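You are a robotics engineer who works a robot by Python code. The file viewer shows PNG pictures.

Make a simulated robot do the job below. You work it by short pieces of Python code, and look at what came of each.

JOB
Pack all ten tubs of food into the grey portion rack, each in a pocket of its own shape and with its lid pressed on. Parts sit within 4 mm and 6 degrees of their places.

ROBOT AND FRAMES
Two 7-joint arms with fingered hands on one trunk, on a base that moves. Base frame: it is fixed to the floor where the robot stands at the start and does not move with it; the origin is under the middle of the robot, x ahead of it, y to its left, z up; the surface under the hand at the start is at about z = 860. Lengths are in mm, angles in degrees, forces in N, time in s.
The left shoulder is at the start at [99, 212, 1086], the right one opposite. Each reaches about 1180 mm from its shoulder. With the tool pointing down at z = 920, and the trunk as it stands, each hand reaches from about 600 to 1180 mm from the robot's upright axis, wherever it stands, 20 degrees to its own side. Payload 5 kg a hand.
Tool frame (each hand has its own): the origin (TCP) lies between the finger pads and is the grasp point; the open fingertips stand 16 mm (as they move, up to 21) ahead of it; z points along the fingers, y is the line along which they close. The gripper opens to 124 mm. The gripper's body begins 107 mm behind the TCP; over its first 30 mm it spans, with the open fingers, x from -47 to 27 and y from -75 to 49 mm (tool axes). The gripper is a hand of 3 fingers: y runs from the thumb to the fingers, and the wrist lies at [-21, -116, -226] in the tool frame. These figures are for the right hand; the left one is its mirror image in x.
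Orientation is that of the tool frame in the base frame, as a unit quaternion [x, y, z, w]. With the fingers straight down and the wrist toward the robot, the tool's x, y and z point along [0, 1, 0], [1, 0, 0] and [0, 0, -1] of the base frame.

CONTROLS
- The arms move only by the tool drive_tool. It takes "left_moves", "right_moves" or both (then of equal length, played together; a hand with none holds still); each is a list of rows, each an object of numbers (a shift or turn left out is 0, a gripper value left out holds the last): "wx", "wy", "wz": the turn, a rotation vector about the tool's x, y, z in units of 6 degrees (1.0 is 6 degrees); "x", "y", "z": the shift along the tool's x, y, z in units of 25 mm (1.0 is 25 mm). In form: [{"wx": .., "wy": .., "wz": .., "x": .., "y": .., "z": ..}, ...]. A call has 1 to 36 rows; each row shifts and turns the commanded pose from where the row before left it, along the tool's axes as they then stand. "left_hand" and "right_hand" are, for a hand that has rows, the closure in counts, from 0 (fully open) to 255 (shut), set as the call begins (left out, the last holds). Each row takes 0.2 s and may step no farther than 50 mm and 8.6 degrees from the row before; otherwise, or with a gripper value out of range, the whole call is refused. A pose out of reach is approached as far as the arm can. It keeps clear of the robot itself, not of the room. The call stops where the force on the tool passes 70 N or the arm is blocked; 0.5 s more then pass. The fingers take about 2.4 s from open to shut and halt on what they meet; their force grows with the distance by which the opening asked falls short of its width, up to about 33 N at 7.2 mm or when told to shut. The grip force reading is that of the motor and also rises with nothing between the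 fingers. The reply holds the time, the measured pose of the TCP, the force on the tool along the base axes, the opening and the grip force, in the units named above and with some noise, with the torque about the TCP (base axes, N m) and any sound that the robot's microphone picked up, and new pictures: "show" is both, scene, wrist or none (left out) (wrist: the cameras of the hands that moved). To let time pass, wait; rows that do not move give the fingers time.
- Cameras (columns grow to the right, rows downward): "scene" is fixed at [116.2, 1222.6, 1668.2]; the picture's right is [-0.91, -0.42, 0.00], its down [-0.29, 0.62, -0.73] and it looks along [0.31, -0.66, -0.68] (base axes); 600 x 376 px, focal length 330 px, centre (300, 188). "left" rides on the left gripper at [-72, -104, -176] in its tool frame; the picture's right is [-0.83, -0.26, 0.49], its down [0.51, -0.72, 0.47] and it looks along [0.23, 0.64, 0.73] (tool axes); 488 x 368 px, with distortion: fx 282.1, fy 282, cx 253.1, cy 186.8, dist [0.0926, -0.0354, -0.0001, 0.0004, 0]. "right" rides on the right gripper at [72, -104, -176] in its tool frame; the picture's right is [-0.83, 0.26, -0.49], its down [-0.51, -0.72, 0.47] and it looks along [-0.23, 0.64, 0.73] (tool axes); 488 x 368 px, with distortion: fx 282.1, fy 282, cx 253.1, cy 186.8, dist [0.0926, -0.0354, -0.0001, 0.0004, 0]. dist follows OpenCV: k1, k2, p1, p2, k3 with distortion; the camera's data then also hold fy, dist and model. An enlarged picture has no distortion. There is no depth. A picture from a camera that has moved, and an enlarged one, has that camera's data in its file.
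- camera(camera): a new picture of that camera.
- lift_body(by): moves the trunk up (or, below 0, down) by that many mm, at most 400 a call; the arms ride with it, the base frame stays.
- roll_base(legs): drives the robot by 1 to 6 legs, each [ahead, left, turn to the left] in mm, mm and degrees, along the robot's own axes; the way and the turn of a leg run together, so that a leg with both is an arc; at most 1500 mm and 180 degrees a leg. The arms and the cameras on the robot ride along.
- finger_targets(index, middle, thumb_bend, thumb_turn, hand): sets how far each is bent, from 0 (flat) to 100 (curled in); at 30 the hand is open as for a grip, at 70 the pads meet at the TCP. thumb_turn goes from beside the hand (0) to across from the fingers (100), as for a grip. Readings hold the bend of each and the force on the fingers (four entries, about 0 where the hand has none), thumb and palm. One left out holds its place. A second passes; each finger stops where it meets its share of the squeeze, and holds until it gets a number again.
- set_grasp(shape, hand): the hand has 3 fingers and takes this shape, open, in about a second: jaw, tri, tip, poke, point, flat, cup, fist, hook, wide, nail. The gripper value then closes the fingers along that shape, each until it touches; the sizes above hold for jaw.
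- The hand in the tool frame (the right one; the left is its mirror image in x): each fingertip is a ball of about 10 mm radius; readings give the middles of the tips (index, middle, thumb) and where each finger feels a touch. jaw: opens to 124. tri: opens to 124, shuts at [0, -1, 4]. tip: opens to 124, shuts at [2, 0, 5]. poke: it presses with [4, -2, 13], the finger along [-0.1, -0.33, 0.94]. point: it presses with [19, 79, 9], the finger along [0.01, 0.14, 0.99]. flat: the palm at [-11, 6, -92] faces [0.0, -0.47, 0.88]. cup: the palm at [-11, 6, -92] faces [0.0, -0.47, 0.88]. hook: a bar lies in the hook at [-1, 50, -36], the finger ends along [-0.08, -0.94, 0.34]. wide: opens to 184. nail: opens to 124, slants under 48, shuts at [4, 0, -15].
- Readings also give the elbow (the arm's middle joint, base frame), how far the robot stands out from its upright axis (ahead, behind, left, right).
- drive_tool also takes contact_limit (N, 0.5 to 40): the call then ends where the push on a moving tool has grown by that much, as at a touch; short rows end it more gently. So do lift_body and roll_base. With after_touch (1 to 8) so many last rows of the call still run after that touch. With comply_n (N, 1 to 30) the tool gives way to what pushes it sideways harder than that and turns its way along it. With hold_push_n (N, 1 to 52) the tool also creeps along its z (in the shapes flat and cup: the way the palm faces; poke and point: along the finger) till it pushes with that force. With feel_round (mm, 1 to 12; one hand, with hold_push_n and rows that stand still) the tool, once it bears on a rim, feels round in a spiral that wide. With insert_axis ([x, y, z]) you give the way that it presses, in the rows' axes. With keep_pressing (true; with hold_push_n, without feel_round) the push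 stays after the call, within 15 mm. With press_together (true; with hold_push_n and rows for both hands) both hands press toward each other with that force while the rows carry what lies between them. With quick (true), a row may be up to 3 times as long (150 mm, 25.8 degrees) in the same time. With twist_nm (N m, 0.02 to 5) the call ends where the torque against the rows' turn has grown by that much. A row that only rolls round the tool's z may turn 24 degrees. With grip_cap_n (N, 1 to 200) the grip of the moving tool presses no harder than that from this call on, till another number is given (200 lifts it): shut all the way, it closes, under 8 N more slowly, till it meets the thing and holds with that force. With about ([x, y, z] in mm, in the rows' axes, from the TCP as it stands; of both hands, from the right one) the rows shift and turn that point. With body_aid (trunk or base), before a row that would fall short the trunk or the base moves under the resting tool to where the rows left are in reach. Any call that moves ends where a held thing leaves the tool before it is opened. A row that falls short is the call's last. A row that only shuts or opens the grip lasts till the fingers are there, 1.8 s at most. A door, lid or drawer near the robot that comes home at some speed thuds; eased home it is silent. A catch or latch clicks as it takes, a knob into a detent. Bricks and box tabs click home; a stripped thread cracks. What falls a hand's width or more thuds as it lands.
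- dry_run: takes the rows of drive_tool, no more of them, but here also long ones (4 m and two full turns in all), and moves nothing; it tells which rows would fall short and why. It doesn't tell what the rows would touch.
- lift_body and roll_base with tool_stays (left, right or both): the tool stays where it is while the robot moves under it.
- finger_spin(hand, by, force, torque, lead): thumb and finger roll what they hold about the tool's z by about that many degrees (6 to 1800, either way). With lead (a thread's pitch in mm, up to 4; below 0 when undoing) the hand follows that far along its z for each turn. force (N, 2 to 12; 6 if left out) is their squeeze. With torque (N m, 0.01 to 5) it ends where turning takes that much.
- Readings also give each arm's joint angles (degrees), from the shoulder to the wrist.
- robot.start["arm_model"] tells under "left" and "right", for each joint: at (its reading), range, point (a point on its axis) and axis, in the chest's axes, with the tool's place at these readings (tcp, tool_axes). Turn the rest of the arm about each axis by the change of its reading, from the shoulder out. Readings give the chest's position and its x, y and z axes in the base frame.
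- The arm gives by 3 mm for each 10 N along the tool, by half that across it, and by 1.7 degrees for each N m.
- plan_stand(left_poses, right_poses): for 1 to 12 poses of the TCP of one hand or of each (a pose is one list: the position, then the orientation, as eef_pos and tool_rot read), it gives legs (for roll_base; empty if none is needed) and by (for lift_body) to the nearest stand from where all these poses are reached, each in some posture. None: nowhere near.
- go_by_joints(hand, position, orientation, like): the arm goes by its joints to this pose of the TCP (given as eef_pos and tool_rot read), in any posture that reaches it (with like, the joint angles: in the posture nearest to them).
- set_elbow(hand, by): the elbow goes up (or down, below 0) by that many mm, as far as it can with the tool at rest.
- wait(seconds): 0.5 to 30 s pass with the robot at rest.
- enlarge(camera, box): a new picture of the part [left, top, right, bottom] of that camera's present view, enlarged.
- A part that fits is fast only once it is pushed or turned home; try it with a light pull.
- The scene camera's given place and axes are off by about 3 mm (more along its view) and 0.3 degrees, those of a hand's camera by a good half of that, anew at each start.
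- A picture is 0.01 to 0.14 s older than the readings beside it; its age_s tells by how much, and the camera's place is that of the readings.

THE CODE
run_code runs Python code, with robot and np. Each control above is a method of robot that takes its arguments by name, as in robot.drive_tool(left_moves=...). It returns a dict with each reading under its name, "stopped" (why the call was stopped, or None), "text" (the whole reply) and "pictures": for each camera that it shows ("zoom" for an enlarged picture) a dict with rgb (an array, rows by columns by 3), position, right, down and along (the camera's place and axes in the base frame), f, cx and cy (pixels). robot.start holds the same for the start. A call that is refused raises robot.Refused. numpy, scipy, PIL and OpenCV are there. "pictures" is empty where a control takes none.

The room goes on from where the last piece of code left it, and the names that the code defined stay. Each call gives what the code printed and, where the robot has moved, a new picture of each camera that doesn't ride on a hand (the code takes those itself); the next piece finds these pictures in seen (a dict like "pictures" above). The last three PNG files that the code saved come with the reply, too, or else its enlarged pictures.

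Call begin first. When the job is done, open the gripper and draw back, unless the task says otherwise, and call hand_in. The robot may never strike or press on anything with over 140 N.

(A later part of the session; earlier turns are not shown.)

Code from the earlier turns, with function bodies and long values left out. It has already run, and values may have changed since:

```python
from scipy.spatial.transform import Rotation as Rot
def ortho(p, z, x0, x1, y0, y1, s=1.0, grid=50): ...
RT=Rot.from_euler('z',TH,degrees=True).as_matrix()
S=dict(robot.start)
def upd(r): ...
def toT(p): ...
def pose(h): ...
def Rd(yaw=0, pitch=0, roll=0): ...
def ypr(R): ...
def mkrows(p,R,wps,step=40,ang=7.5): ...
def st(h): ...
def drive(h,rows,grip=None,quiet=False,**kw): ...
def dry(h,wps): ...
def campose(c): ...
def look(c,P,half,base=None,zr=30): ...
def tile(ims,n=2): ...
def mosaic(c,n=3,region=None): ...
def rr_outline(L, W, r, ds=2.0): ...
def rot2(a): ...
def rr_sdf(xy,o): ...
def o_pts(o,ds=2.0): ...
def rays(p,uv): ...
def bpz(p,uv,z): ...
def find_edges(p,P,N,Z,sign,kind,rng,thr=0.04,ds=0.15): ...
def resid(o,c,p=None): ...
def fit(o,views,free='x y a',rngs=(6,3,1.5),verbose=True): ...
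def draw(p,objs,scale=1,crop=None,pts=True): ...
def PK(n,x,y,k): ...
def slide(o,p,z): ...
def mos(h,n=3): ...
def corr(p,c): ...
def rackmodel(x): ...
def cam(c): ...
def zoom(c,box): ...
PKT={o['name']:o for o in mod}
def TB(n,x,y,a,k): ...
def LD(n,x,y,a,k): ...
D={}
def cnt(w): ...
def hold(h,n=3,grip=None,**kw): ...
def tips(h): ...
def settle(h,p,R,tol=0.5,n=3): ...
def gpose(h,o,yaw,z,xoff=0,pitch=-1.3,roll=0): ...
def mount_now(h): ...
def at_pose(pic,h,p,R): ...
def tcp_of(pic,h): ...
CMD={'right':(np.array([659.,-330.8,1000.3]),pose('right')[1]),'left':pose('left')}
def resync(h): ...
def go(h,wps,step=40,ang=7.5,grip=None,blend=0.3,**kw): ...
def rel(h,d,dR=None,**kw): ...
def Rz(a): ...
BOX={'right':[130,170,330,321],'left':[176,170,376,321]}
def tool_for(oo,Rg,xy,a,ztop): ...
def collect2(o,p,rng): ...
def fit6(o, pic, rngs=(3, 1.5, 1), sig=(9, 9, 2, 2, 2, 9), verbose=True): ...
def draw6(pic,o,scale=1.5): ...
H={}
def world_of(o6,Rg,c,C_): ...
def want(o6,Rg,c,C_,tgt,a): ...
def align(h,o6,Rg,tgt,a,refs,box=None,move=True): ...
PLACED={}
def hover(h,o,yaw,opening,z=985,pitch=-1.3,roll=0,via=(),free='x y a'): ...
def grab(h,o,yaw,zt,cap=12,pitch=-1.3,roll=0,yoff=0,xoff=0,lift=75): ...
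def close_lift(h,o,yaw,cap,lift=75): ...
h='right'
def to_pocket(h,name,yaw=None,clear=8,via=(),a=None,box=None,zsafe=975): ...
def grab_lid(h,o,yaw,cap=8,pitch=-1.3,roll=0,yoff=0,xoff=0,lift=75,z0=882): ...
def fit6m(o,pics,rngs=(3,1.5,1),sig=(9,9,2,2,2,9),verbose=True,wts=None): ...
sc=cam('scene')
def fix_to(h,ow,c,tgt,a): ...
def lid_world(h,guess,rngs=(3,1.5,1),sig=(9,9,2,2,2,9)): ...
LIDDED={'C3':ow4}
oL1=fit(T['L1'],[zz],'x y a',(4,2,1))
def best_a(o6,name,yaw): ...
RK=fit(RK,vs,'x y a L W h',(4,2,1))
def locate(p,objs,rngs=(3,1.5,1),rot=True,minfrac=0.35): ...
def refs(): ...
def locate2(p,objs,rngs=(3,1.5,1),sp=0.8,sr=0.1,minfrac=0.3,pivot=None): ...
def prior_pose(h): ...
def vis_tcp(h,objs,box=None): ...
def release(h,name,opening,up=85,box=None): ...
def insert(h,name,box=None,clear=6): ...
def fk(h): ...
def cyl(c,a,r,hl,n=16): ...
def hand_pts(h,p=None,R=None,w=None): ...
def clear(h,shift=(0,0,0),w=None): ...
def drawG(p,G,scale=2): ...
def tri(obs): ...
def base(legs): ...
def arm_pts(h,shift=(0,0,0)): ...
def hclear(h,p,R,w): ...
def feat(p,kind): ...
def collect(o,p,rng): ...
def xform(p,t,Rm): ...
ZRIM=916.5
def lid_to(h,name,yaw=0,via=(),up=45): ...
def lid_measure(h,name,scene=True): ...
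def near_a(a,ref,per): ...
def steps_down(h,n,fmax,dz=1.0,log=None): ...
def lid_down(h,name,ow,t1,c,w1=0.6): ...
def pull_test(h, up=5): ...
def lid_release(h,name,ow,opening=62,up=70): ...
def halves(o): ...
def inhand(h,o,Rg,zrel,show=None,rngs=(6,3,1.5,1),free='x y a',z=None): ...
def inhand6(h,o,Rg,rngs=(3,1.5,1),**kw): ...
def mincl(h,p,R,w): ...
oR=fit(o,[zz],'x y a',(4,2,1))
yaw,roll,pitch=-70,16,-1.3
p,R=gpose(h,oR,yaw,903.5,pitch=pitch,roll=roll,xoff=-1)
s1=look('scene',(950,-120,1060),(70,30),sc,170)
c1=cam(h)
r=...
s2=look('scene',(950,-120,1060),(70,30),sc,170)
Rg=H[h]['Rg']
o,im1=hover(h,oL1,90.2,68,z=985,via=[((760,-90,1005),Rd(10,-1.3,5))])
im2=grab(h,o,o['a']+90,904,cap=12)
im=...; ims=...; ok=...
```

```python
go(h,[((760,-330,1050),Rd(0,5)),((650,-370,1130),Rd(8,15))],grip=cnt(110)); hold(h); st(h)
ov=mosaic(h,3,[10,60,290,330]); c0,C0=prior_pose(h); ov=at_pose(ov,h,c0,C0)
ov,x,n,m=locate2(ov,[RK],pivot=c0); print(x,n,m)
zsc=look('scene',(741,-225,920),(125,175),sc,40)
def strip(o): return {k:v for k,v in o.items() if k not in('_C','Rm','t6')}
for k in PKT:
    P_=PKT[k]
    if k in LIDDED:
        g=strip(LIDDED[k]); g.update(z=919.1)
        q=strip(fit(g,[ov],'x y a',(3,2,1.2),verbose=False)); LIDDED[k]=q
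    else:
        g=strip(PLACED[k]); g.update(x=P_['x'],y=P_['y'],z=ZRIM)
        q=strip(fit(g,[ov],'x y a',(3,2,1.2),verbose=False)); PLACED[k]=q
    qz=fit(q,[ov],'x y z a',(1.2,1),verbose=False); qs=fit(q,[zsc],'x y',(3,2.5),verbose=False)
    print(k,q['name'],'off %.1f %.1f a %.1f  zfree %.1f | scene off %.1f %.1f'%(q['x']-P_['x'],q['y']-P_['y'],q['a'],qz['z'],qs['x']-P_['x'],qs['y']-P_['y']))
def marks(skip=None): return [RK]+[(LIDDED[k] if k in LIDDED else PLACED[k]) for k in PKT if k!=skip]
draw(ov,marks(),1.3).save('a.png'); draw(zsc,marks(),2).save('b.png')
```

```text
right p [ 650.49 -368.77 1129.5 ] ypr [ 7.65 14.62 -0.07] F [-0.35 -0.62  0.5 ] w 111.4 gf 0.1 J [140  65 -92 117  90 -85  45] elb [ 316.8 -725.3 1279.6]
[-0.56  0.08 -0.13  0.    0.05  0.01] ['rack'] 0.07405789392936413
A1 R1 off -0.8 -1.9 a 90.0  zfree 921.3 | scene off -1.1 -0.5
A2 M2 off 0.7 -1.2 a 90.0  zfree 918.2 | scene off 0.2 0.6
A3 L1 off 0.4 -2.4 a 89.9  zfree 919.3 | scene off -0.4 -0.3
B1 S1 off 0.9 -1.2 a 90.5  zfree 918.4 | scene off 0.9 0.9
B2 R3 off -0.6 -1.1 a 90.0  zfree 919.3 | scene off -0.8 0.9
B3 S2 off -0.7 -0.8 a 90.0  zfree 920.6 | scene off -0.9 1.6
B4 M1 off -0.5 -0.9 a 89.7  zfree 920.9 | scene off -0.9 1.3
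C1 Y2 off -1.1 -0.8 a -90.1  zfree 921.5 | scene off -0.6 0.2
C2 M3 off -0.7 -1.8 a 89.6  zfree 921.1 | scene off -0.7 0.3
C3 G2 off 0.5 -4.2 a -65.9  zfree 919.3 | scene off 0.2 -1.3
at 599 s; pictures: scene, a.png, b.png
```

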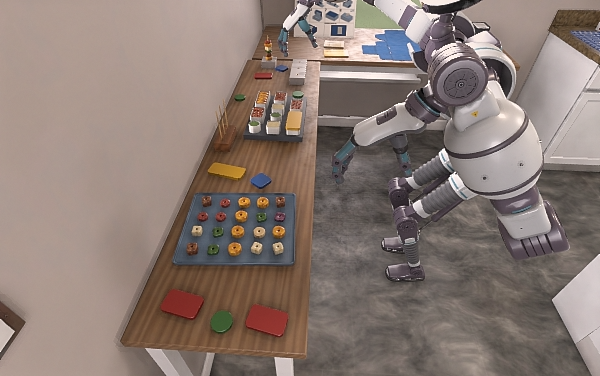

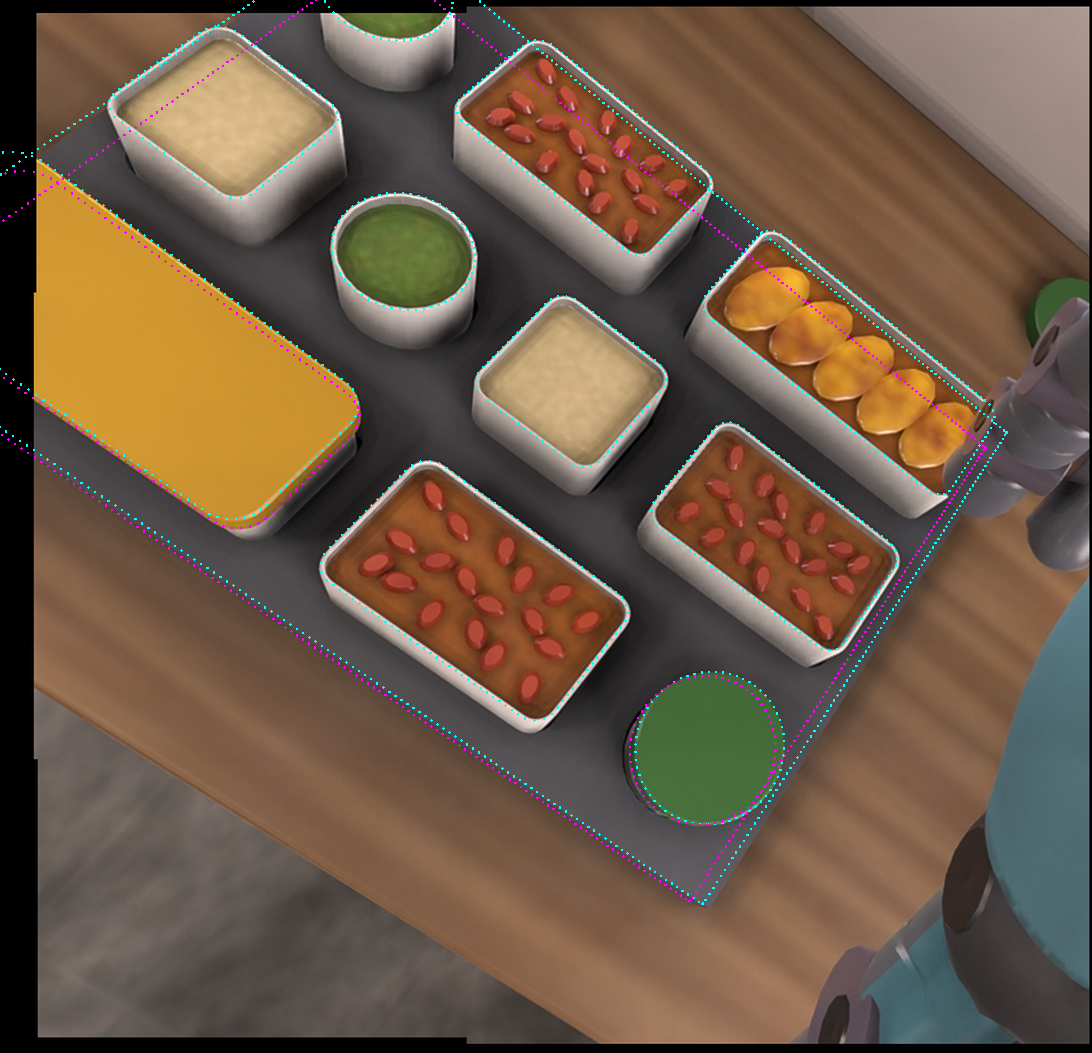

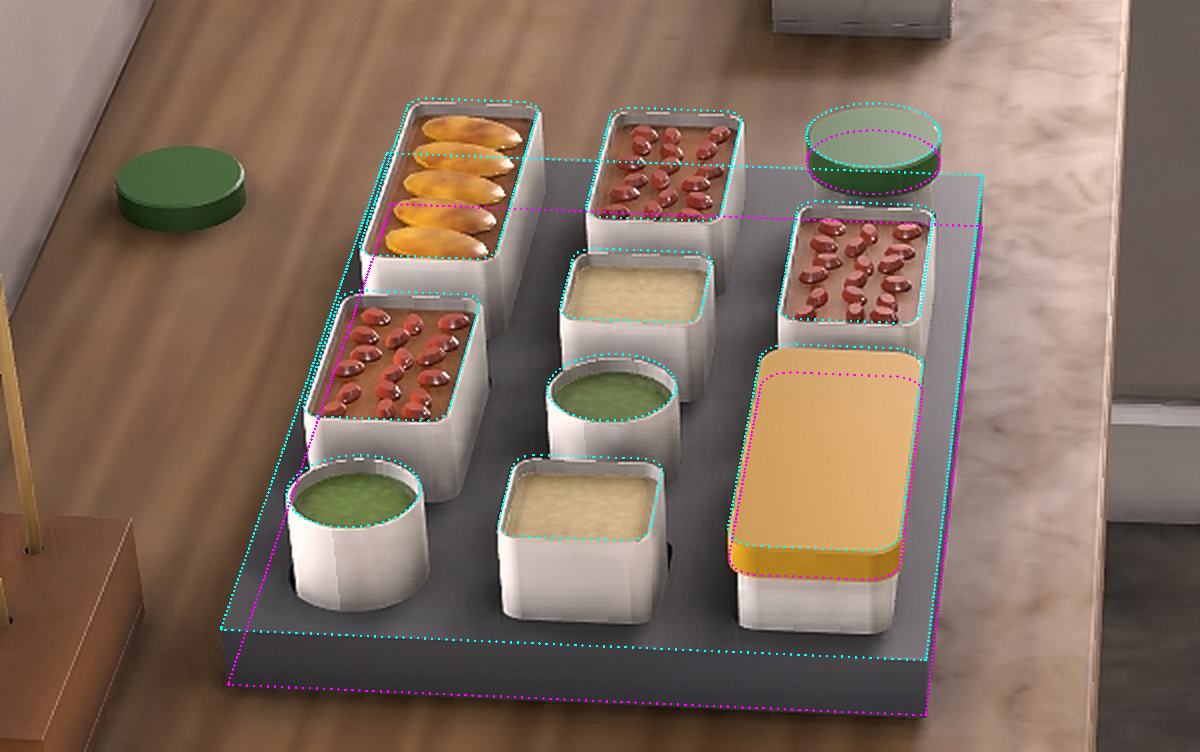

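```python
anch=[]
for k in PKT:
    q=LIDDED[k] if k in LIDDED else PLACED[k]; qs=strip(fit(q,[zsc],'x y',(3,2.5),verbose=False)); qs['y']-=0.4; anch.append(qs)
ov,x,n,m=locate2(ov,anch+[RK],rngs=(4,2,1.2),sp=2,sr=0.2,pivot=c0); print(x,n,m)
for k,qa in zip(PKT,anch):
    q=strip(fit(qa,[ov],'x y a',(2,1.2),verbose=False)); P_=PKT[k]
    q['x']=0.6*q['x']+0.4*qa['x']; q['y']=0.6*q['y']+0.4*qa['y']
    (LIDDED if k in LIDDED else PLACED)[k]=q
    print(k,'off %.1f %.1f a %.1f | scene %.1f %.1f'%(q['x']-P_['x'],q['y']-P_['y'],q['a'],qa['x']-P_['x'],qa['y']-P_['y']))
def refs(): return marks()
def lid_world(h,guess,rngs=(3,1.5,1),sig=(9,9,2,2,2,9),name=None):
    name=name or min(PKT,key=lambda k:np.hypot(PKT[k]['x']-guess['x'],PKT[k]['y']-guess['y']))
    c,C_,z2=vis_tcp(h,marks(name),[20,90,390,368])
    b=at_pose(cam(h),h,c,C_); P=np.array([guess['x'],guess['y'],guess['z']])
    pic=at_pose(look(h,P,(36,max(36,guess.get('L',60)/2+4)),base=b,zr=8),h,c,C_)
    zsc=look('scene',P,40,sc,30)
    ow=fit6m(guess,[pic,zsc],rngs,sig,wts=[1,0.5])
    return ow,c,[draw6(pic,ow),draw6(zsc,ow,2).crop((250,100,980,650))]
def lid_measure(h,name,scene=True):
    o6,Rg=H[h]['o'],H[h]['Rg']; tb=PLACED[name]
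    c,C_,z2=vis_tcp(h,marks(),[20,90,390,368])
    tw,Rw=world_of(o6,Rg,c,C_); b=at_pose(cam(h),h,c,C_)
    hl=max(36,o6.get('L',60)/2+4)
    pic=at_pose(look(h,tw,(36,hl),base=b,zr=tw[2]-ZRIM+3),h,c,C_)
    pics=[pic]; wts=[1]
    if scene: zsc=look('scene',tw,(40,hl),sc,50); pics.append(zsc); wts.append(0.5)
    ow=fit6m(dict(o6,x=tw[0],y=tw[1],z=tw[2],Rm=Rw),pics,rngs=(3,2,1.2,1),wts=wts,sig=(3,3,1.5,2,2,9))
    t1=fit(dict(tb,z=ZRIM),[pic],'x y a',(2.5,1.5,1)); t1.pop('_C')
    if scene: t2=fit(dict(tb,z=ZRIM),[zsc],'x y',(3,2)); t2.pop('_C')
    print('  earlier',round(tb['x'],1),round(tb['y'],1),round(tb['a'],1))
    A=C_@Rg.T; print('  in hand',A.T@(ow['t6']-c),'was',o6['t6'])
    im=[draw(pic,[t1],1.5),draw6(pic,ow)]
    if scene: im+=[draw(zsc,[t1],2).crop((250,100,980,650)),draw6(zsc,ow,2).crop((250,100,980,650))]
    return ow,t1,c,im
go(h,[((700,-400,1080),Rd(0,0))])
base([[40,-200,0]])
p,R=gpose(h,D['D1'],-85.7,876)
print(dry(h,[((780,-600,1060),Rd(-45,-1.3)),(p+[0,0,90],R),(p,R)]))
print(hclear(h,p,R,76),hclear(h,p+[0,0,90],R,76))
```

```text
[ 0.59  1.89 -1.6   0.1   0.11 -0.08] ['M2', 'L1', 'S1', 'R3', 'S2', 'M1', 'Y2', 'M3', 'G2', 'rack'] 0.15438578780980095
A1 off -1.0 -0.7 a 90.0 | scene -1.1 -0.9
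A2 off 0.2 0.2 a 89.9 | scene 0.2 0.2
A3 off -0.4 -0.7 a 89.8 | scene -0.4 -0.7
B1 off 0.9 0.3 a 90.3 | scene 0.9 0.5
B2 off -0.7 0.5 a 90.0 | scene -0.8 0.5
B3 off -0.9 1.1 a 89.8 | scene -0.9 1.2
B4 off -0.9 0.7 a 89.6 | scene -0.9 0.9
C1 off -0.7 0.6 a -90.2 | scene -0.6 -0.2
C2 off -0.7 0.1 a 89.5 | scene -0.7 -0.1
C3 off 0.3 -1.7 a -65.9 | scene 0.2 -1.7
base None [  51.79 -299.77] 0.6000000000000014 [781.0, 273.0, 763.0, 732.0]
every row is in reach
right fingertips at the last pose, as now bent (base frame): [[1092.0, -350.0, 874.0], [1069.0, -360.0, 874.0], [1027.0, -236.0, 872.0]]
{'wall': 42, 'wristc': 165, 'kebab': ('fing', 48), 'kebabtip': ('fing', 65)} {'wall': 42, 'wristc': 165, 'kebab': ('fing', 48), 'kebabtip': ('fing', 65)}
at 602 s; pictures: scene
```

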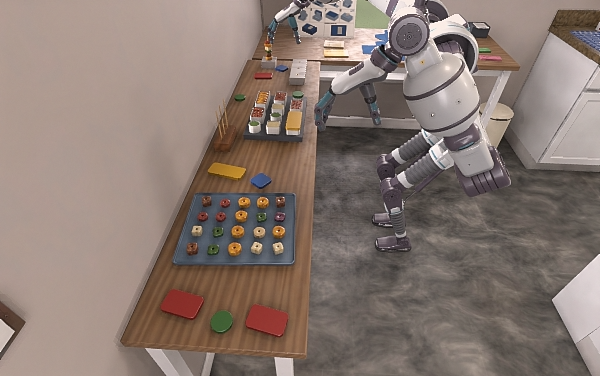

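```python
o,im1=hover(h,D['D1'],-85.7,76,z=955,via=[((780,-560,1040),Rd(-45,-1.3)),((840,-620,1000),Rd(-85.7,-1.3))]); clear(h,(0,0,-80))
im2=grab_lid(h,o,o['a']-90,cap=8)
tile([im1,im2]).save('a.png')
Rg=H[h]['Rg']
go(h,[((820,-560,990),Rz(-80)@Rg),((740,-450,995),Rz(-20)@Rg)],step=30,ang=6)
base([[-40,130,0]])
lid_to(h,'C2',0)
ow,t1,c,im=lid_measure(h,'C2'); tile(im).save('b.png')
```

```text
right p [ 874.03 -658.94  957.1 ] ypr [-85.63  -1.59  -0.25] F [-0.95  1.13 -0.3 ] w 78.1 gf 0.1 J [ 135   41 -116   88   72 -100  129] elb [ 506.05 -800.11 1287.8 ]
D1 x=873.5 y=-659.9 z=871.7 a=4.2 L=97.9 W=59.9 r=11.3 h=11.7 | inl ['112/142'] med 0.18
  wall: {'fing': 108, 'thumb': 114, 'palm': 104, 'flange': 114, 'cam': 41, 'wrist': 102, 'fore': 159}
   kebab {'fing': 48}
   kebabtip {'fing': 65}
STOPPED: stopped in row 13 (right hand): the force on the tool changed by as much as was asked; the commanded pose now lies on the row's line, as far along as the tool got
right p [ 875.77 -660.81  876.4 ] ypr [-85.64  -1.11   0.22] F [ 0.04  0.09 -0.5 ] w 76.2 gf 0.0 J [ 130   41 -117   87   70  -95  133] elb [ 516.05 -797.05 1251.2 ]
tips [872.05 872.38 873.33]
right p [ 876.62 -660.82  878.2 ] ypr [-85.64  -1.11   0.22] F [0.13 0.06 0.1 ] w 54.6 gf 8.4 J [ 130   41 -117   87   70  -95  132] elb [ 514.61 -800.46 1247.3 ]
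[4.6, 3.4, 0.1, 0.0, 8.1, 0.1] [[8.6, 28.0, 5.8], [-15.3, 27.0, 4.8], [-0.4, -31.8, 4.8]]
D1 x=-3.1 y=-0.9 z=-4.7 a=88.7 L=97.9 W=59.9 r=11.3 h=11.7 | inl ['81/142'] med 0.18
weight [-0.13, -0.05, -0.36] [4.3, 4.1, 0.0, 0.0, 8.3, 0.1]
  fit6 D1 t [-2.09 -1.43 -5.94] a 89.21 tilt_y 0.86 tilt_x 0.90 inl 76/142 med 0.09
base None [  13.72 -168.63] 0.20000000000000284 [761.0, 270.0, 762.0, 626.0]
right p [ 659.55 -259.87  981.9 ] ypr [ 0.36 -1.11  0.2 ] F [-0.52  0.31  0.  ] w 54.3 gf 8.1 J [ 138   46 -112  129   56  -73   91] elb [ 430.72 -700.99 1310.5 ]
  vis: ['rack', 'M2', 'S1', 'R3', 'S2', 'Y2', 'M3', 'G2'] med 0.17 corr [-0.51  1.17  1.06  0.05  0.03 -0.04]
  fit6m D1 t [ 657.61 -263.33  974.45] a 89.07 tilt_y 0.68 tilt_x -0.85 ['71/142 0.11', '102/142 0.24']
M3 x=658.3 y=-264.3 z=916.5 a=89.4 L=91.0 W=53.1 r=7.9 | inl ['47/134'] med 0.07
M3 x=658.4 y=-265.3 z=916.5 a=89.5 L=91.0 W=53.1 r=7.9 | inl ['102/134'] med 0.24
  earlier 658.5 -265.6 89.5
  in hand [-2.14 -1.19 -6.08] was [-2.09 -1.43 -5.94]
at 628 s; pictures: scene, a.png, b.png
```

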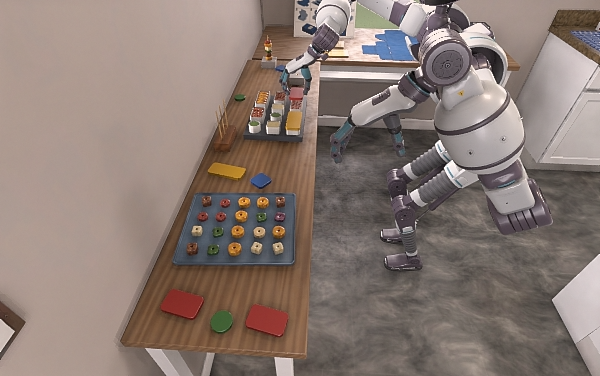

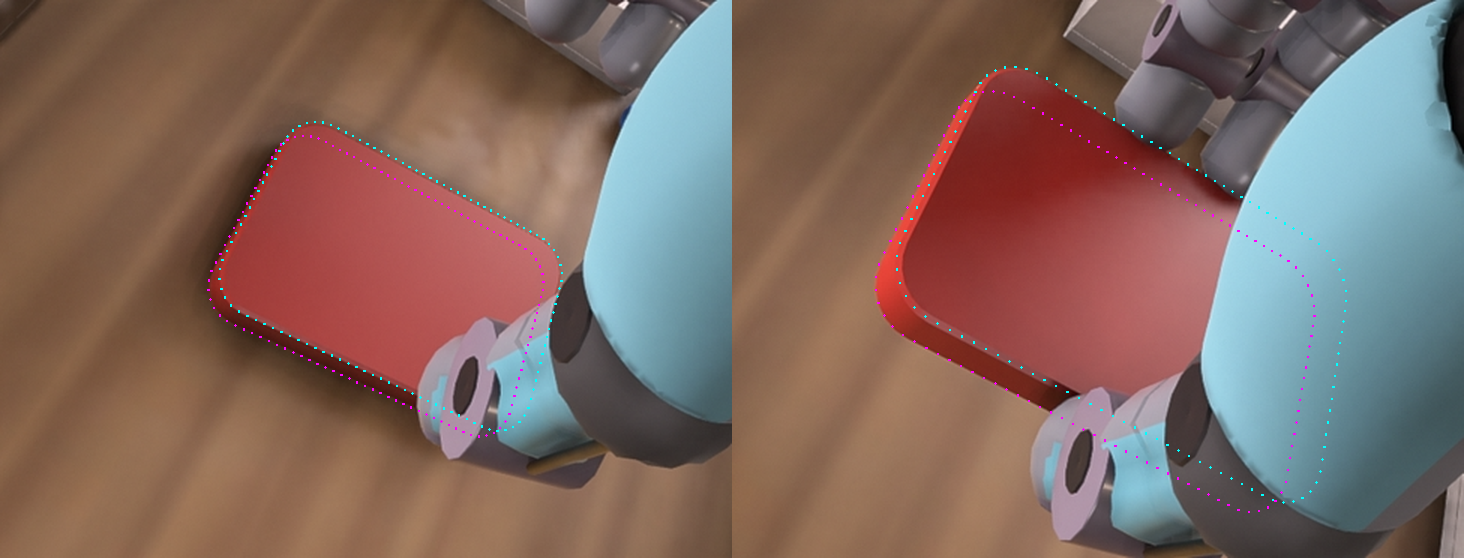

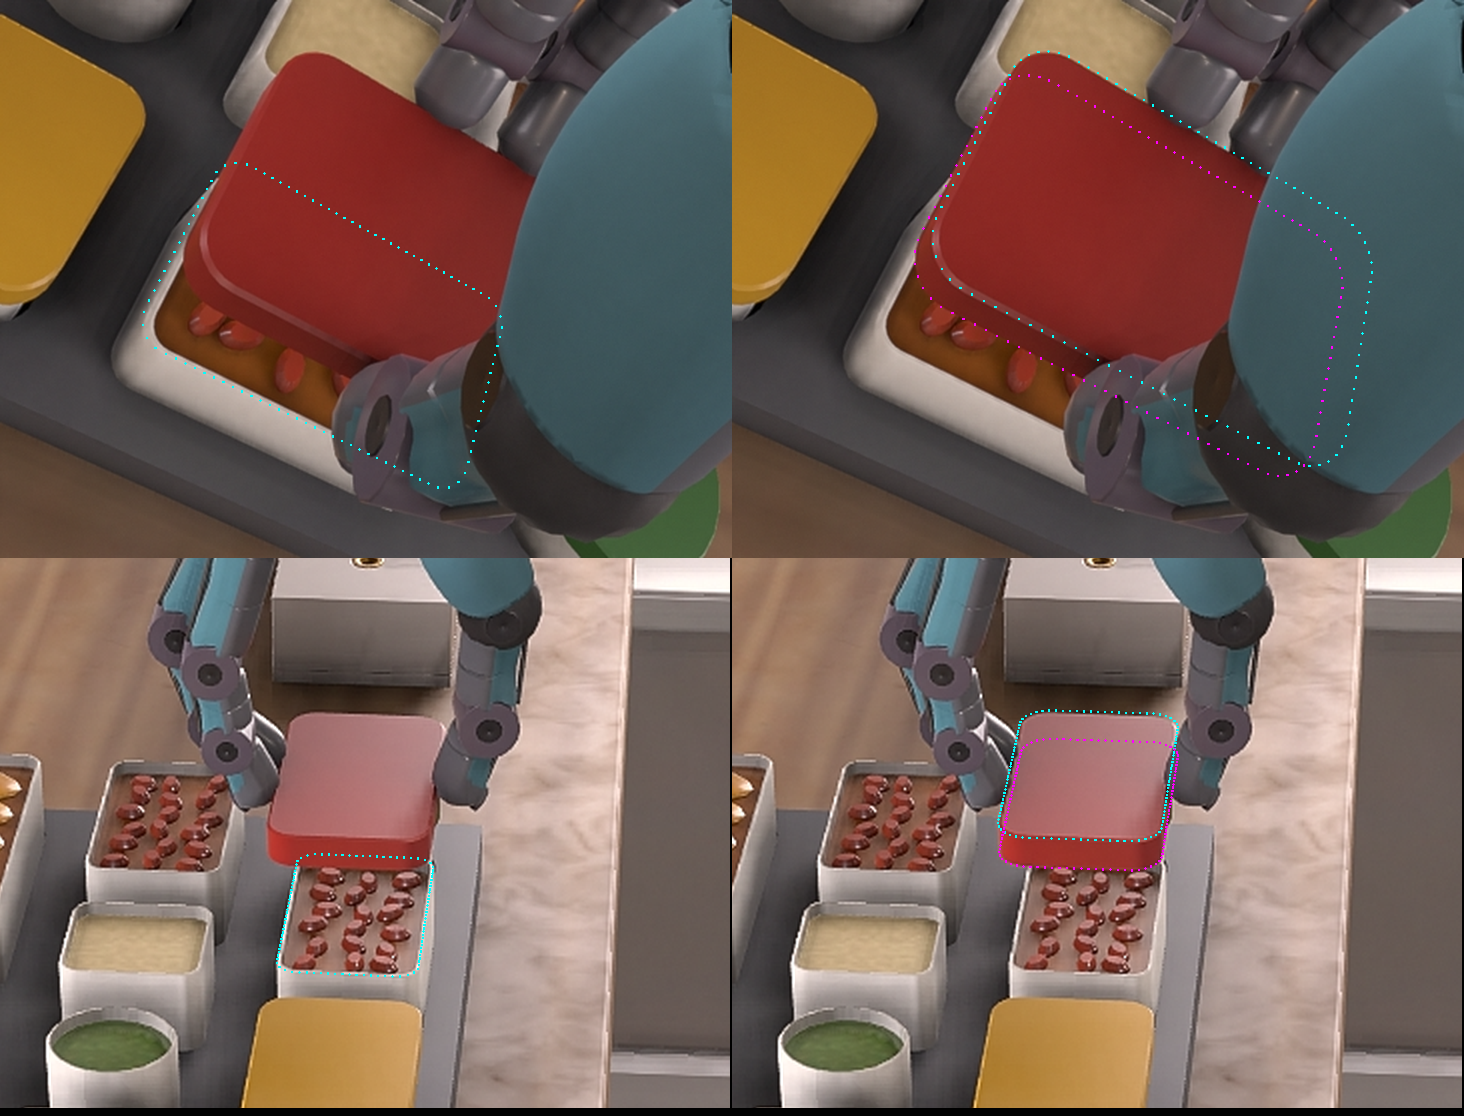

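```python
def go(h,wps,step=40,ang=7.5,grip=None,blend=0.3,**kw):
    p,R=CMD[h]; rows=mkrows(p,R,wps,step,ang)
    for i in range(0,len(rows),36):
        r=drive(h,rows[i:i+36],grip,**kw)
        if r['stopped']: break
    q,Q=pose(h); Rt=R
    for w in wps: Rt=w[1] if w[1] is not None else Rt
    pt=np.asarray(wps[-1][0],float)
    if r['stopped']:
        if len(wps)==1 and np.linalg.norm(pt-p)>0:
            d=(pt-p)/np.linalg.norm(pt-p); pc=p+d*((q-p)@d)
            CMD[h]=(pc,R if np.allclose(R,Rt) else Q) if np.linalg.norm(pc-q)<4 else (q,Q)
        else: CMD[h]=(q,Q)
    else:
        e=q-pt; rv=Rot.from_matrix(Q@Rt.T).as_rotvec(); big=np.linalg.norm(e)>5
        if (big or np.degrees(np.linalg.norm(rv))>2) and np.linalg.norm(S[h+'_contact_force'])<4: print('  !! off target',e,np.degrees(rv))
        CMD[h]=(q,Q) if big and blend>0 else (pt+blend*e,Rot.from_rotvec(rv*min(1,blend*2.5)).as_matrix()@Rt)
    return r
def lid_finish(h,name,ow,t1,c,wmin,opening=62):
    F=lid_down(h,name,ow,t1,c)
    if F is None: return None
    tr=H[h]['z0']-pose(h)[0][2]; print('  travel %.1f, steps %d'%(tr,len(F)))
    if len(F)<14: print('  NOT SEATED'); return lid_world(h,dict(ow,x=t1['x'],y=t1['y'],z=ZRIM+13.7-tr,Rm=Rz(ow['a'])),rngs=(4,2,1.2,1))[2]
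    return lid_press(h,name,ow,wmin,opening)
def lid_press(h,name,ow,wmin,opening=62):
    hold(h,3,255,grip_cap_n=15); F=steps_down(h,12,17); print(' ',S[h+'_finger forces'],S[h+'_grip_width'],'travel %.1f'%(H[h]['z0']-pose(h)[0][2]))
    w=pull_test(h)
    if w<wmin: print('  NOT FAST'); return [draw(zoom(h,BOX[h]),[],1.5)]
    return lid_release(h,name,ow,opening)
ims=lid_finish(h,'C2',ow,t1,c,1.5); tile(ims).save('a.png')
```

```text
move [ 0.68 -1.55  0.04] rot [ 0.85 -0.67  0.39]
  Fz [ 0.  -0.3 -0.1 -0.3 -0.4 -0.3 -0.7 -0.4  0.  -0.1  0.3  1.5  3.9  4.2  5.8  7.9] last [ 0.55 -0.82  7.87]
  travel 12.8, steps 16
  Fz [ 8.2  9.3 10.8 11.3 12.9 13.7 16.2 17.8] last [-0.85 -0.11 17.76]
  [9.2, 5.7, 0.0, 0.0, 16.5, 0.1] 53.1 travel 14.8
  pull: bears 2.29 N
STOPPED: stopped in row 9 (right hand): the force on the tool changed by as much as was asked; the commanded pose now lies on the row's line, as far along as the tool got
  back down [0.29, 0.78, 1.52]
  open 63.3 [0.0, 0.0, 0.0, 0.0, 0.0, 0.0] shift -4.2
  vis: ['rack', 'R1', 'M2', 'S1', 'R3', 'S2', 'Y2', 'G2'] med 0.19 corr [ 0.3   0.71  0.79  0.04 -0.   -0.03]
  fit6m D1 t [ 658.13 -266.89  918.99] a 90.06 tilt_y 0.33 tilt_x 0.25 ['104/142 0.04', '135/142 0.11']
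  lid off pocket -1.0 -1.2 top 919.0
at 666 s; pictures: scene, a.png
```

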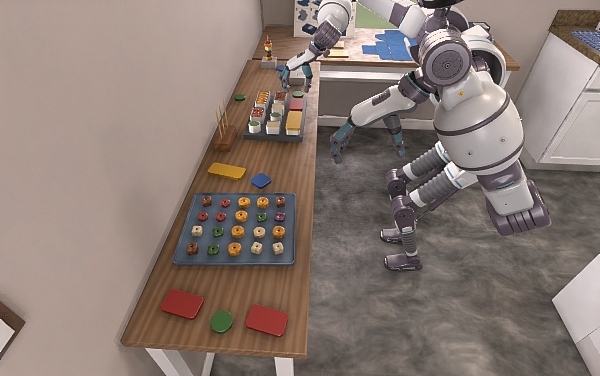

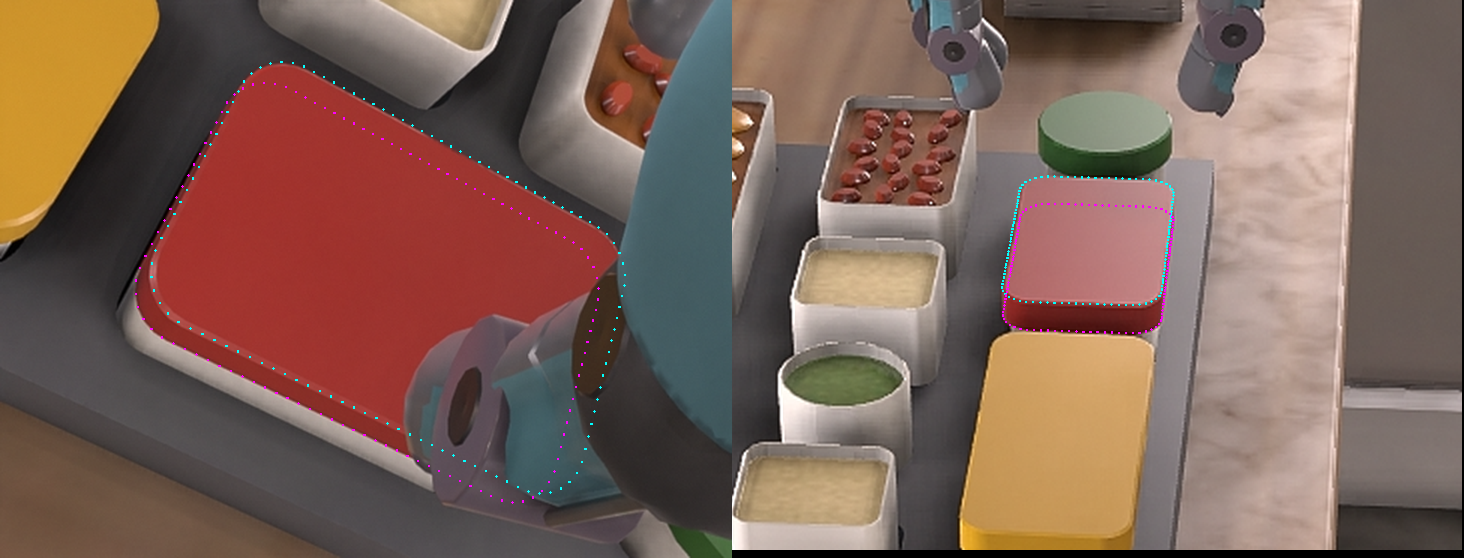

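```python
LIDDED['C2']=strip(LIDDED['C2'])
go(h,[((680,-380,1060),Rd(10,-1.3))])
base([[30,-150,0]])
p,R=gpose(h,D['B2'],59.2,876)
print(hclear(h,p,R,74),hclear(h,p+[0,0,80],R,74))
o,im1=hover(h,D['B2'],59.2,74,z=955,via=[((700,-680,1020),Rd(59.2,-1.3))]); clear(h,(0,0,-80)); print(tips(h))
im2=grab_lid(h,o,o['a']+90,cap=8)
tile([im1,im2]).save('a.png')
Rg=H[h]['Rg']
go(h,[((730,-680,985),Rz(59)@Rg),((720,-480,995),Rz(10)@Rg)],step=30,ang=6)
base([[-30,150,0]])
lid_to(h,'B3',0)
ow,t1,c,im=lid_measure(h,'B3'); tile(im).save('b.png')
```

```text
base None [  45.63 -316.58] 0.3000000000000007 [755.0, 274.0, 766.0, 706.0]
{'wall': 163, 'wristc': 272, 'kebab': ('palm', 28), 'kebabtip': ('palm', 44)} {'wall': 163, 'wristc': 272, 'kebab': ('fing', 51), 'kebabtip': ('palm', 55)}
right p [ 782.18 -770.52  953.8 ] ypr [59.31 -1.36  0.23] F [-0.32  0.55  0.9 ] w 74.9 gf 0.1 J [ 130   72 -106   88  124  -58  -54] elb [ 303.49 -972.48 1222.8 ]
B2 x=782.3 y=-769.1 z=871.7 a=-30.7 W=59.9 r=11.3 h=11.7 | inl ['91/104'] med 0.04
  wall: {'fing': 163, 'thumb': 230, 'palm': 173, 'flange': 199, 'cam': 324, 'wrist': 220, 'fore': 293}
   kebab {'fing': 41, 'thumb': 60, 'palm': 27, 'flange': 50}
   kebabtip {'fing': 58, 'thumb': 78, 'palm': 44, 'flange': 54}
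[[ 799.69 -725.9   949.85]
 [ 819.82 -738.42  949.65]
 [ 757.18 -811.82  948.05]]
STOPPED: stopped in row 8 (right hand): the force on the tool changed by as much as was asked; the commanded pose now lies on the row's line, as far along as the tool got
right p [ 780.37 -766.38  877.2 ] ypr [59.31 -1.51 -0.22] F [ 1.   -0.18  0.2 ] w 76.7 gf 0.0 J [ 126   71 -109   88  126  -51  -58] elb [ 314.37 -969.66 1205.3 ]
tips [873.32 873.3  871.32]
right p [ 780.33 -766.47  877.3 ] ypr [59.2  -1.51 -0.22] F [-0.22 -0.56 -0.2 ] w 53.2 gf 7.7 J [ 126   71 -109   88  126  -51  -58] elb [ 314.37 -969.66 1205.3 ]
[3.8, 3.7, 0.1, 0.0, 7.7, 0.1] [[8.6, 27.1, 5.8], [-16.3, 25.9, 6.6], [-0.2, -33.3, 3.6]]
B2 x=-4.0 y=-2.0 z=-5.5 a=-94.9 W=59.9 r=11.3 h=11.7 | inl ['53/104'] med 0.24
weight [-0.07, -0.07, -0.27] [3.5, 4.0, 0.1, 0.0, 7.8, 0.0]
  fit6 B2 t [-2.16 -2.29 -8.24] a -91.55 tilt_y 0.40 tilt_x 2.04 inl 61/104 med 0.08
base None [  12.78 -167.19] 0.40000000000000213 [758.0, 272.0, 765.0, 677.0]
right p [ 742.71 -238.43  983.4 ] ypr [ 1.44 -1.62 -0.16] F [-0.72  0.07  0.1 ] w 53.2 gf 8.0 J [ 136   41 -108  117   58  -70   84] elb [ 465.16 -665.72 1292.7 ]
  vis: ['rack', 'R1', 'M2', 'S1', 'R3', 'S2', 'M1', 'Y2', 'D1'] med 0.15 corr [-0.58 -0.76 -0.22 -0.04  0.03 -0.03]
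  fit6m B2 t [ 739.24 -241.76  974.66] a -91.15 tilt_y 1.66 tilt_x -0.01 ['58/104 0.09', '78/104 0.25']
S2 x=739.9 y=-241.1 z=916.5 a=89.8 W=53.1 r=7.9 | inl ['48/96'] med 0.03
S2 x=740.3 y=-240.5 z=916.5 a=89.8 W=53.1 r=7.9 | inl ['76/96'] med 0.24
  earlier 740.2 -240.9 89.8
  in hand [-2.64 -1.95 -6.74] was [-2.16 -2.29 -8.24]
at 693 s; pictures: scene, a.png, b.png
```

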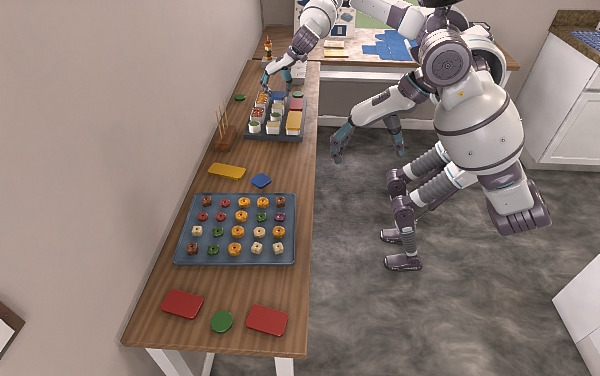

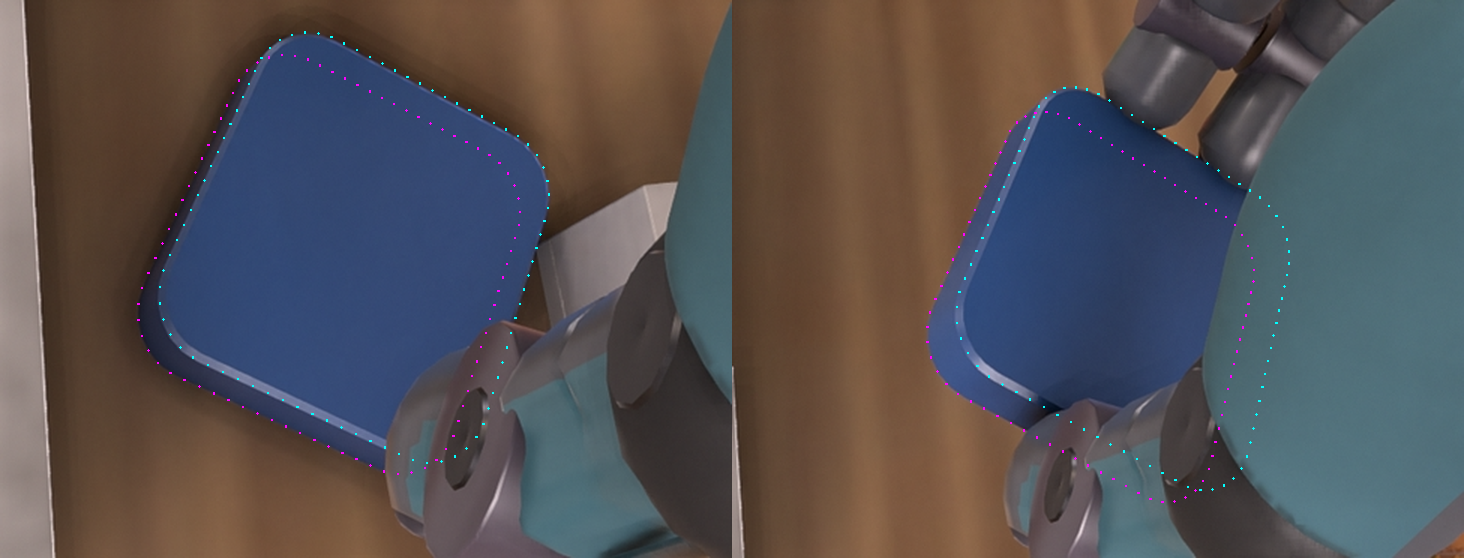

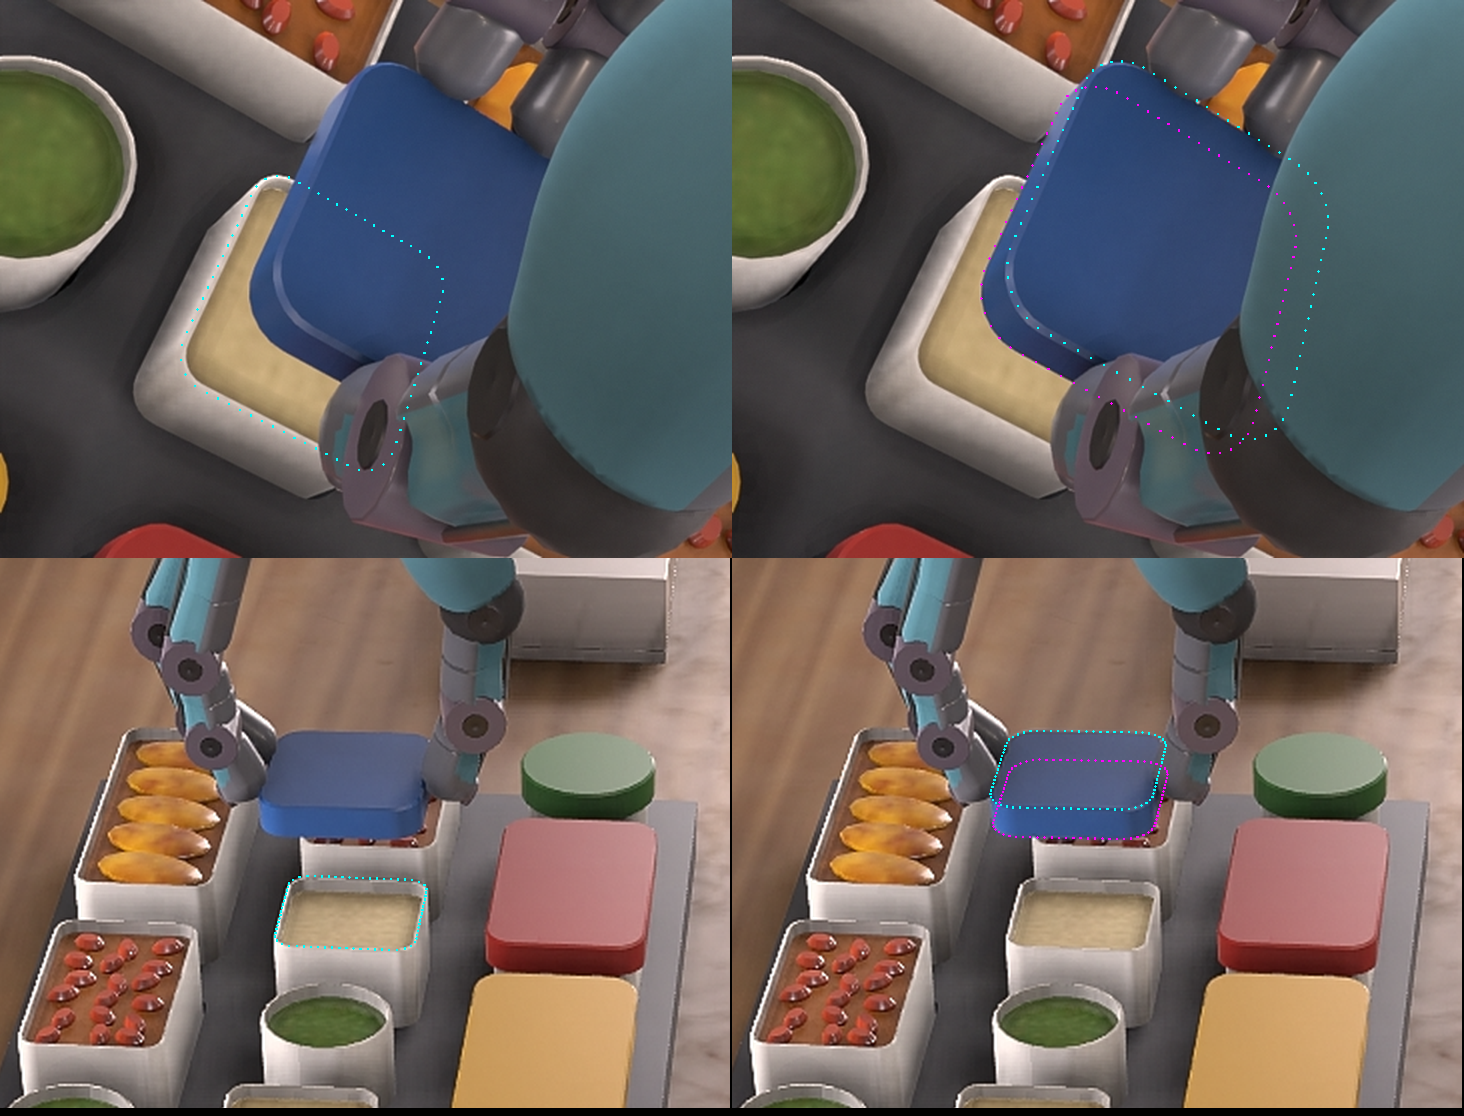

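```python
def lid_release(h,name,ow,opening=60,up=70,ybias=0.8):
    fts=[]
    for i in range(3): drive(h,[dict(z=(0.002 if i%2 else -0.002))],quiet=True); fts.append(S[h+'_fingertips'])
    ft=np.mean(fts,0); yc=0.5*(0.5*(ft[0,1]+ft[1,1])+ft[2,1])+ybias
    p,R=CMD[h]; drive(h,[dict(y=yc/25),{},{},{}],cnt(opening),quiet=True); CMD[h]=(p+R[:,1]*yc,R)
    print('  open',S[h+'_grip_width'],S[h+'_finger forces'],'shift %.1f'%yc,S[h+'_mean force'])
    if max(S[h+'_finger forces'])>1.0: print('  STILL TOUCHING',S.get(h+'_touch')); return [draw(zoom(h,BOX[h]),[],1.5),draw(look('scene',(ow['x'],ow['y'],930),40,sc,30),[],1.2)]
    return lid_leave(h,name,ow,up)
def lid_leave(h,name,ow,up=70):
    r=rel(h,(0,0,18),step=3,contact_limit=3,quiet=True)
    if r['stopped']: return None
    rel(h,(0,0,up-18),step=25,quiet=True)
    tb=PLACED[name]; g=dict(ow,x=tb['x'],y=tb['y'],z=919.2,Rm=Rz(ow['a']))
    o4,c,ims=lid_world(h,g,rngs=(3,2,1.2,1),sig=(3,3,3,2,2,9),name=name); LIDDED[name]=strip(o4)
    P_=PKT[name]; print('  lid off pocket %.1f %.1f top %.1f'%(o4['x']-P_['x'],o4['y']-P_['y'],o4['z']))
    return ims
def grab_lid(h,o,yaw,cap=8,pitch=-1.0,roll=0,yoff=0,xoff=0,lift=75,z0=882):
    p,R=gpose(h,o,yaw,z0,xoff=xoff,pitch=pitch,roll=roll); p=p+R[:,1]*yoff
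    go(h,[(p+[0,0,22],R)],step=20,quiet=True); r=go(h,[(p,R)],step=4,contact_limit=3,blend=0,quiet=True)
    if r['stopped']: st(h); return None
    F=steps_down(h,12,1.3,dz=0.8); st(h); print('tips',tips(h)[:,2])
    if tips(h)[:,2].min()>873.5: return None
    return close_lift(h,o,yaw,cap,lift)
ims=lid_finish(h,'B3',ow,t1,c,0.8,60); tile(ims).save('a.png')
```

```text
move [0.54 0.79 0.07] rot [ 0.03 -1.66  0.97]
  Fz [ 0.1  0.1 -0.2  0.3  0.5  0.5 -0.2  0.1  0.2 -0.2 -0.3  1.1  3.8  5.6  6.3  7.3] last [ 0.59 -1.16  7.32]
  travel 13.6, steps 16
  Fz [ 9.4 10.  11.4 12.7 14.4 14.5 15.1 16.5 16.4 17.4] last [ 1.46 -0.37 17.35]
  [9.5, 7.5, 0.0, 0.0, 15.4, 0.0] 53.4 travel 17.2
  pull: bears 1.07 N
STOPPED: stopped in row 11 (right hand): the force on the tool changed by as much as was asked; the commanded pose now lies on the row's line, as far along as the tool got
  back down [2.14, 0.63, 0.55]
  open 58.3 [0.3, 0.1, 0.1, 0.1, 8.5, 0.0] shift -2.8 [5.3, 2.77, 2.04]
  STILL TOUCHING [None, None, [0.8, -51.9, -1.1]]
at 731 s; pictures: scene, a.png
```

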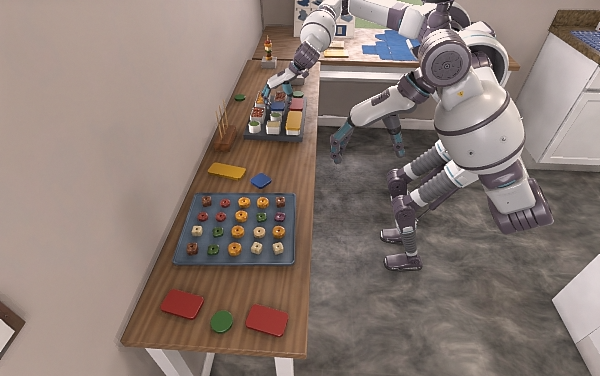

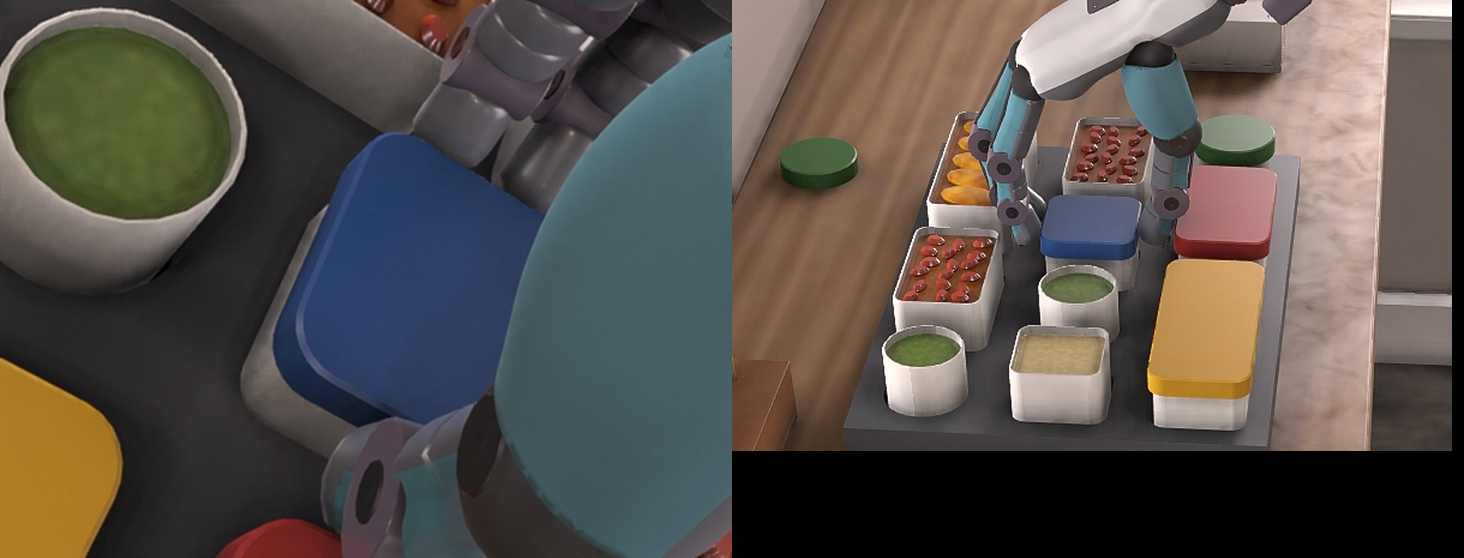

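```python
def free_up(h):
    for i in range(6):
        F=RT.T@np.array(S[h+'_mean force']); ff=S[h+'_finger forces']; print('  ',F,ff,S[h+'_grip_width'])
        if max(ff)<0.8: return True
        Fy=F@CMD[h][1][:,1]; rel(h,CMD[h][1][:,1]*(1.0 if Fy>0 else -1.0),quiet=True); hold(h,3)
    return False
if free_up(h):
    ims=lid_leave(h,'B3',ow); tile(ims).save('a.png')
    zsc=look('scene',(741,-225,920),(125,175),sc,40)
    for k in('C2','B3'): fit(LIDDED[k],[zsc],'x y',(3,2.5))
    draw(zsc,marks(),2).save('b.png')
```

```text
[5.95 0.65 2.04] [0.3, 0.1, 0.1, 0.1, 8.5, 0.0] 58.3
   [11.21  1.43  7.  ] [0.0, 0.0, 0.1, 0.0, 12.6, 0.1] 66.6
   [7.12 0.63 4.68] [0.0, 0.1, 0.0, 0.1, 8.7, 0.0] 66.8
   [ 6.35 -0.13  3.81] [0.0, 0.1, 0.0, 0.0, 6.6, 0.0] 65.2
   [4.6  0.23 2.89] [0.1, 0.0, 0.1, 0.0, 4.9, 0.0] 64.3
   [ 1.29 -0.38 -0.08] [0.0, 0.0, 0.0, 0.0, 1.9, 0.0] 59.6
at 739 s; pictures: scene
```

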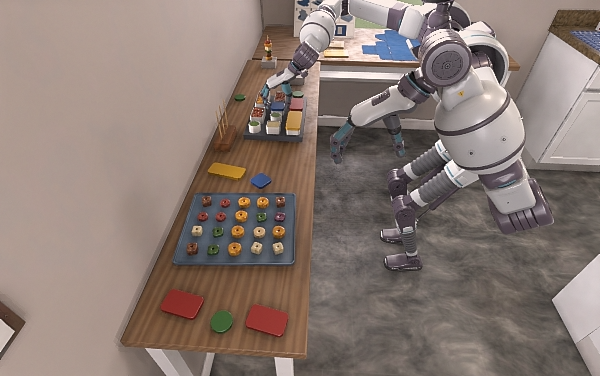

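```python
r=hold(h,4); st(h); print(S[h+'_mean force'],S[h+'_finger forces'],S.get(h+'_touch'),S[h+'_fingertips'],tips(h))
zsc=look('scene',(741,-225,920),(125,175),sc,40); draw(zsc,marks(),2).save('b.png')
draw(zoom(h,[130,170,380,358]),[],2).save('a.png')
```

```text
right p [ 745.12 -238.85  920.9 ] ypr [ 2.02 -3.02 -0.21] F [2.3  0.39 0.1 ] w 59.8 gf 0.1 J [ 127   41 -109  117   48  -68   87] elb [ 473.31 -664.94 1257.5 ]
[1.73, 0.71, 0.43] [0.1, 0.1, 0.0, 0.1, 2.4, 0.1] [None, None, [1.3, -56.2, -3.1]] [[8.5, 39.3, 4.4], [-16.6, 37.6, 5.1], [0.4, -43.5, 2.6]] [[ 784.28 -228.98  918.54]
 [ 783.5  -254.12  917.85]
 [ 701.83 -239.98  916.01]]
at 740 s; pictures: scene, b.png, a.png
```

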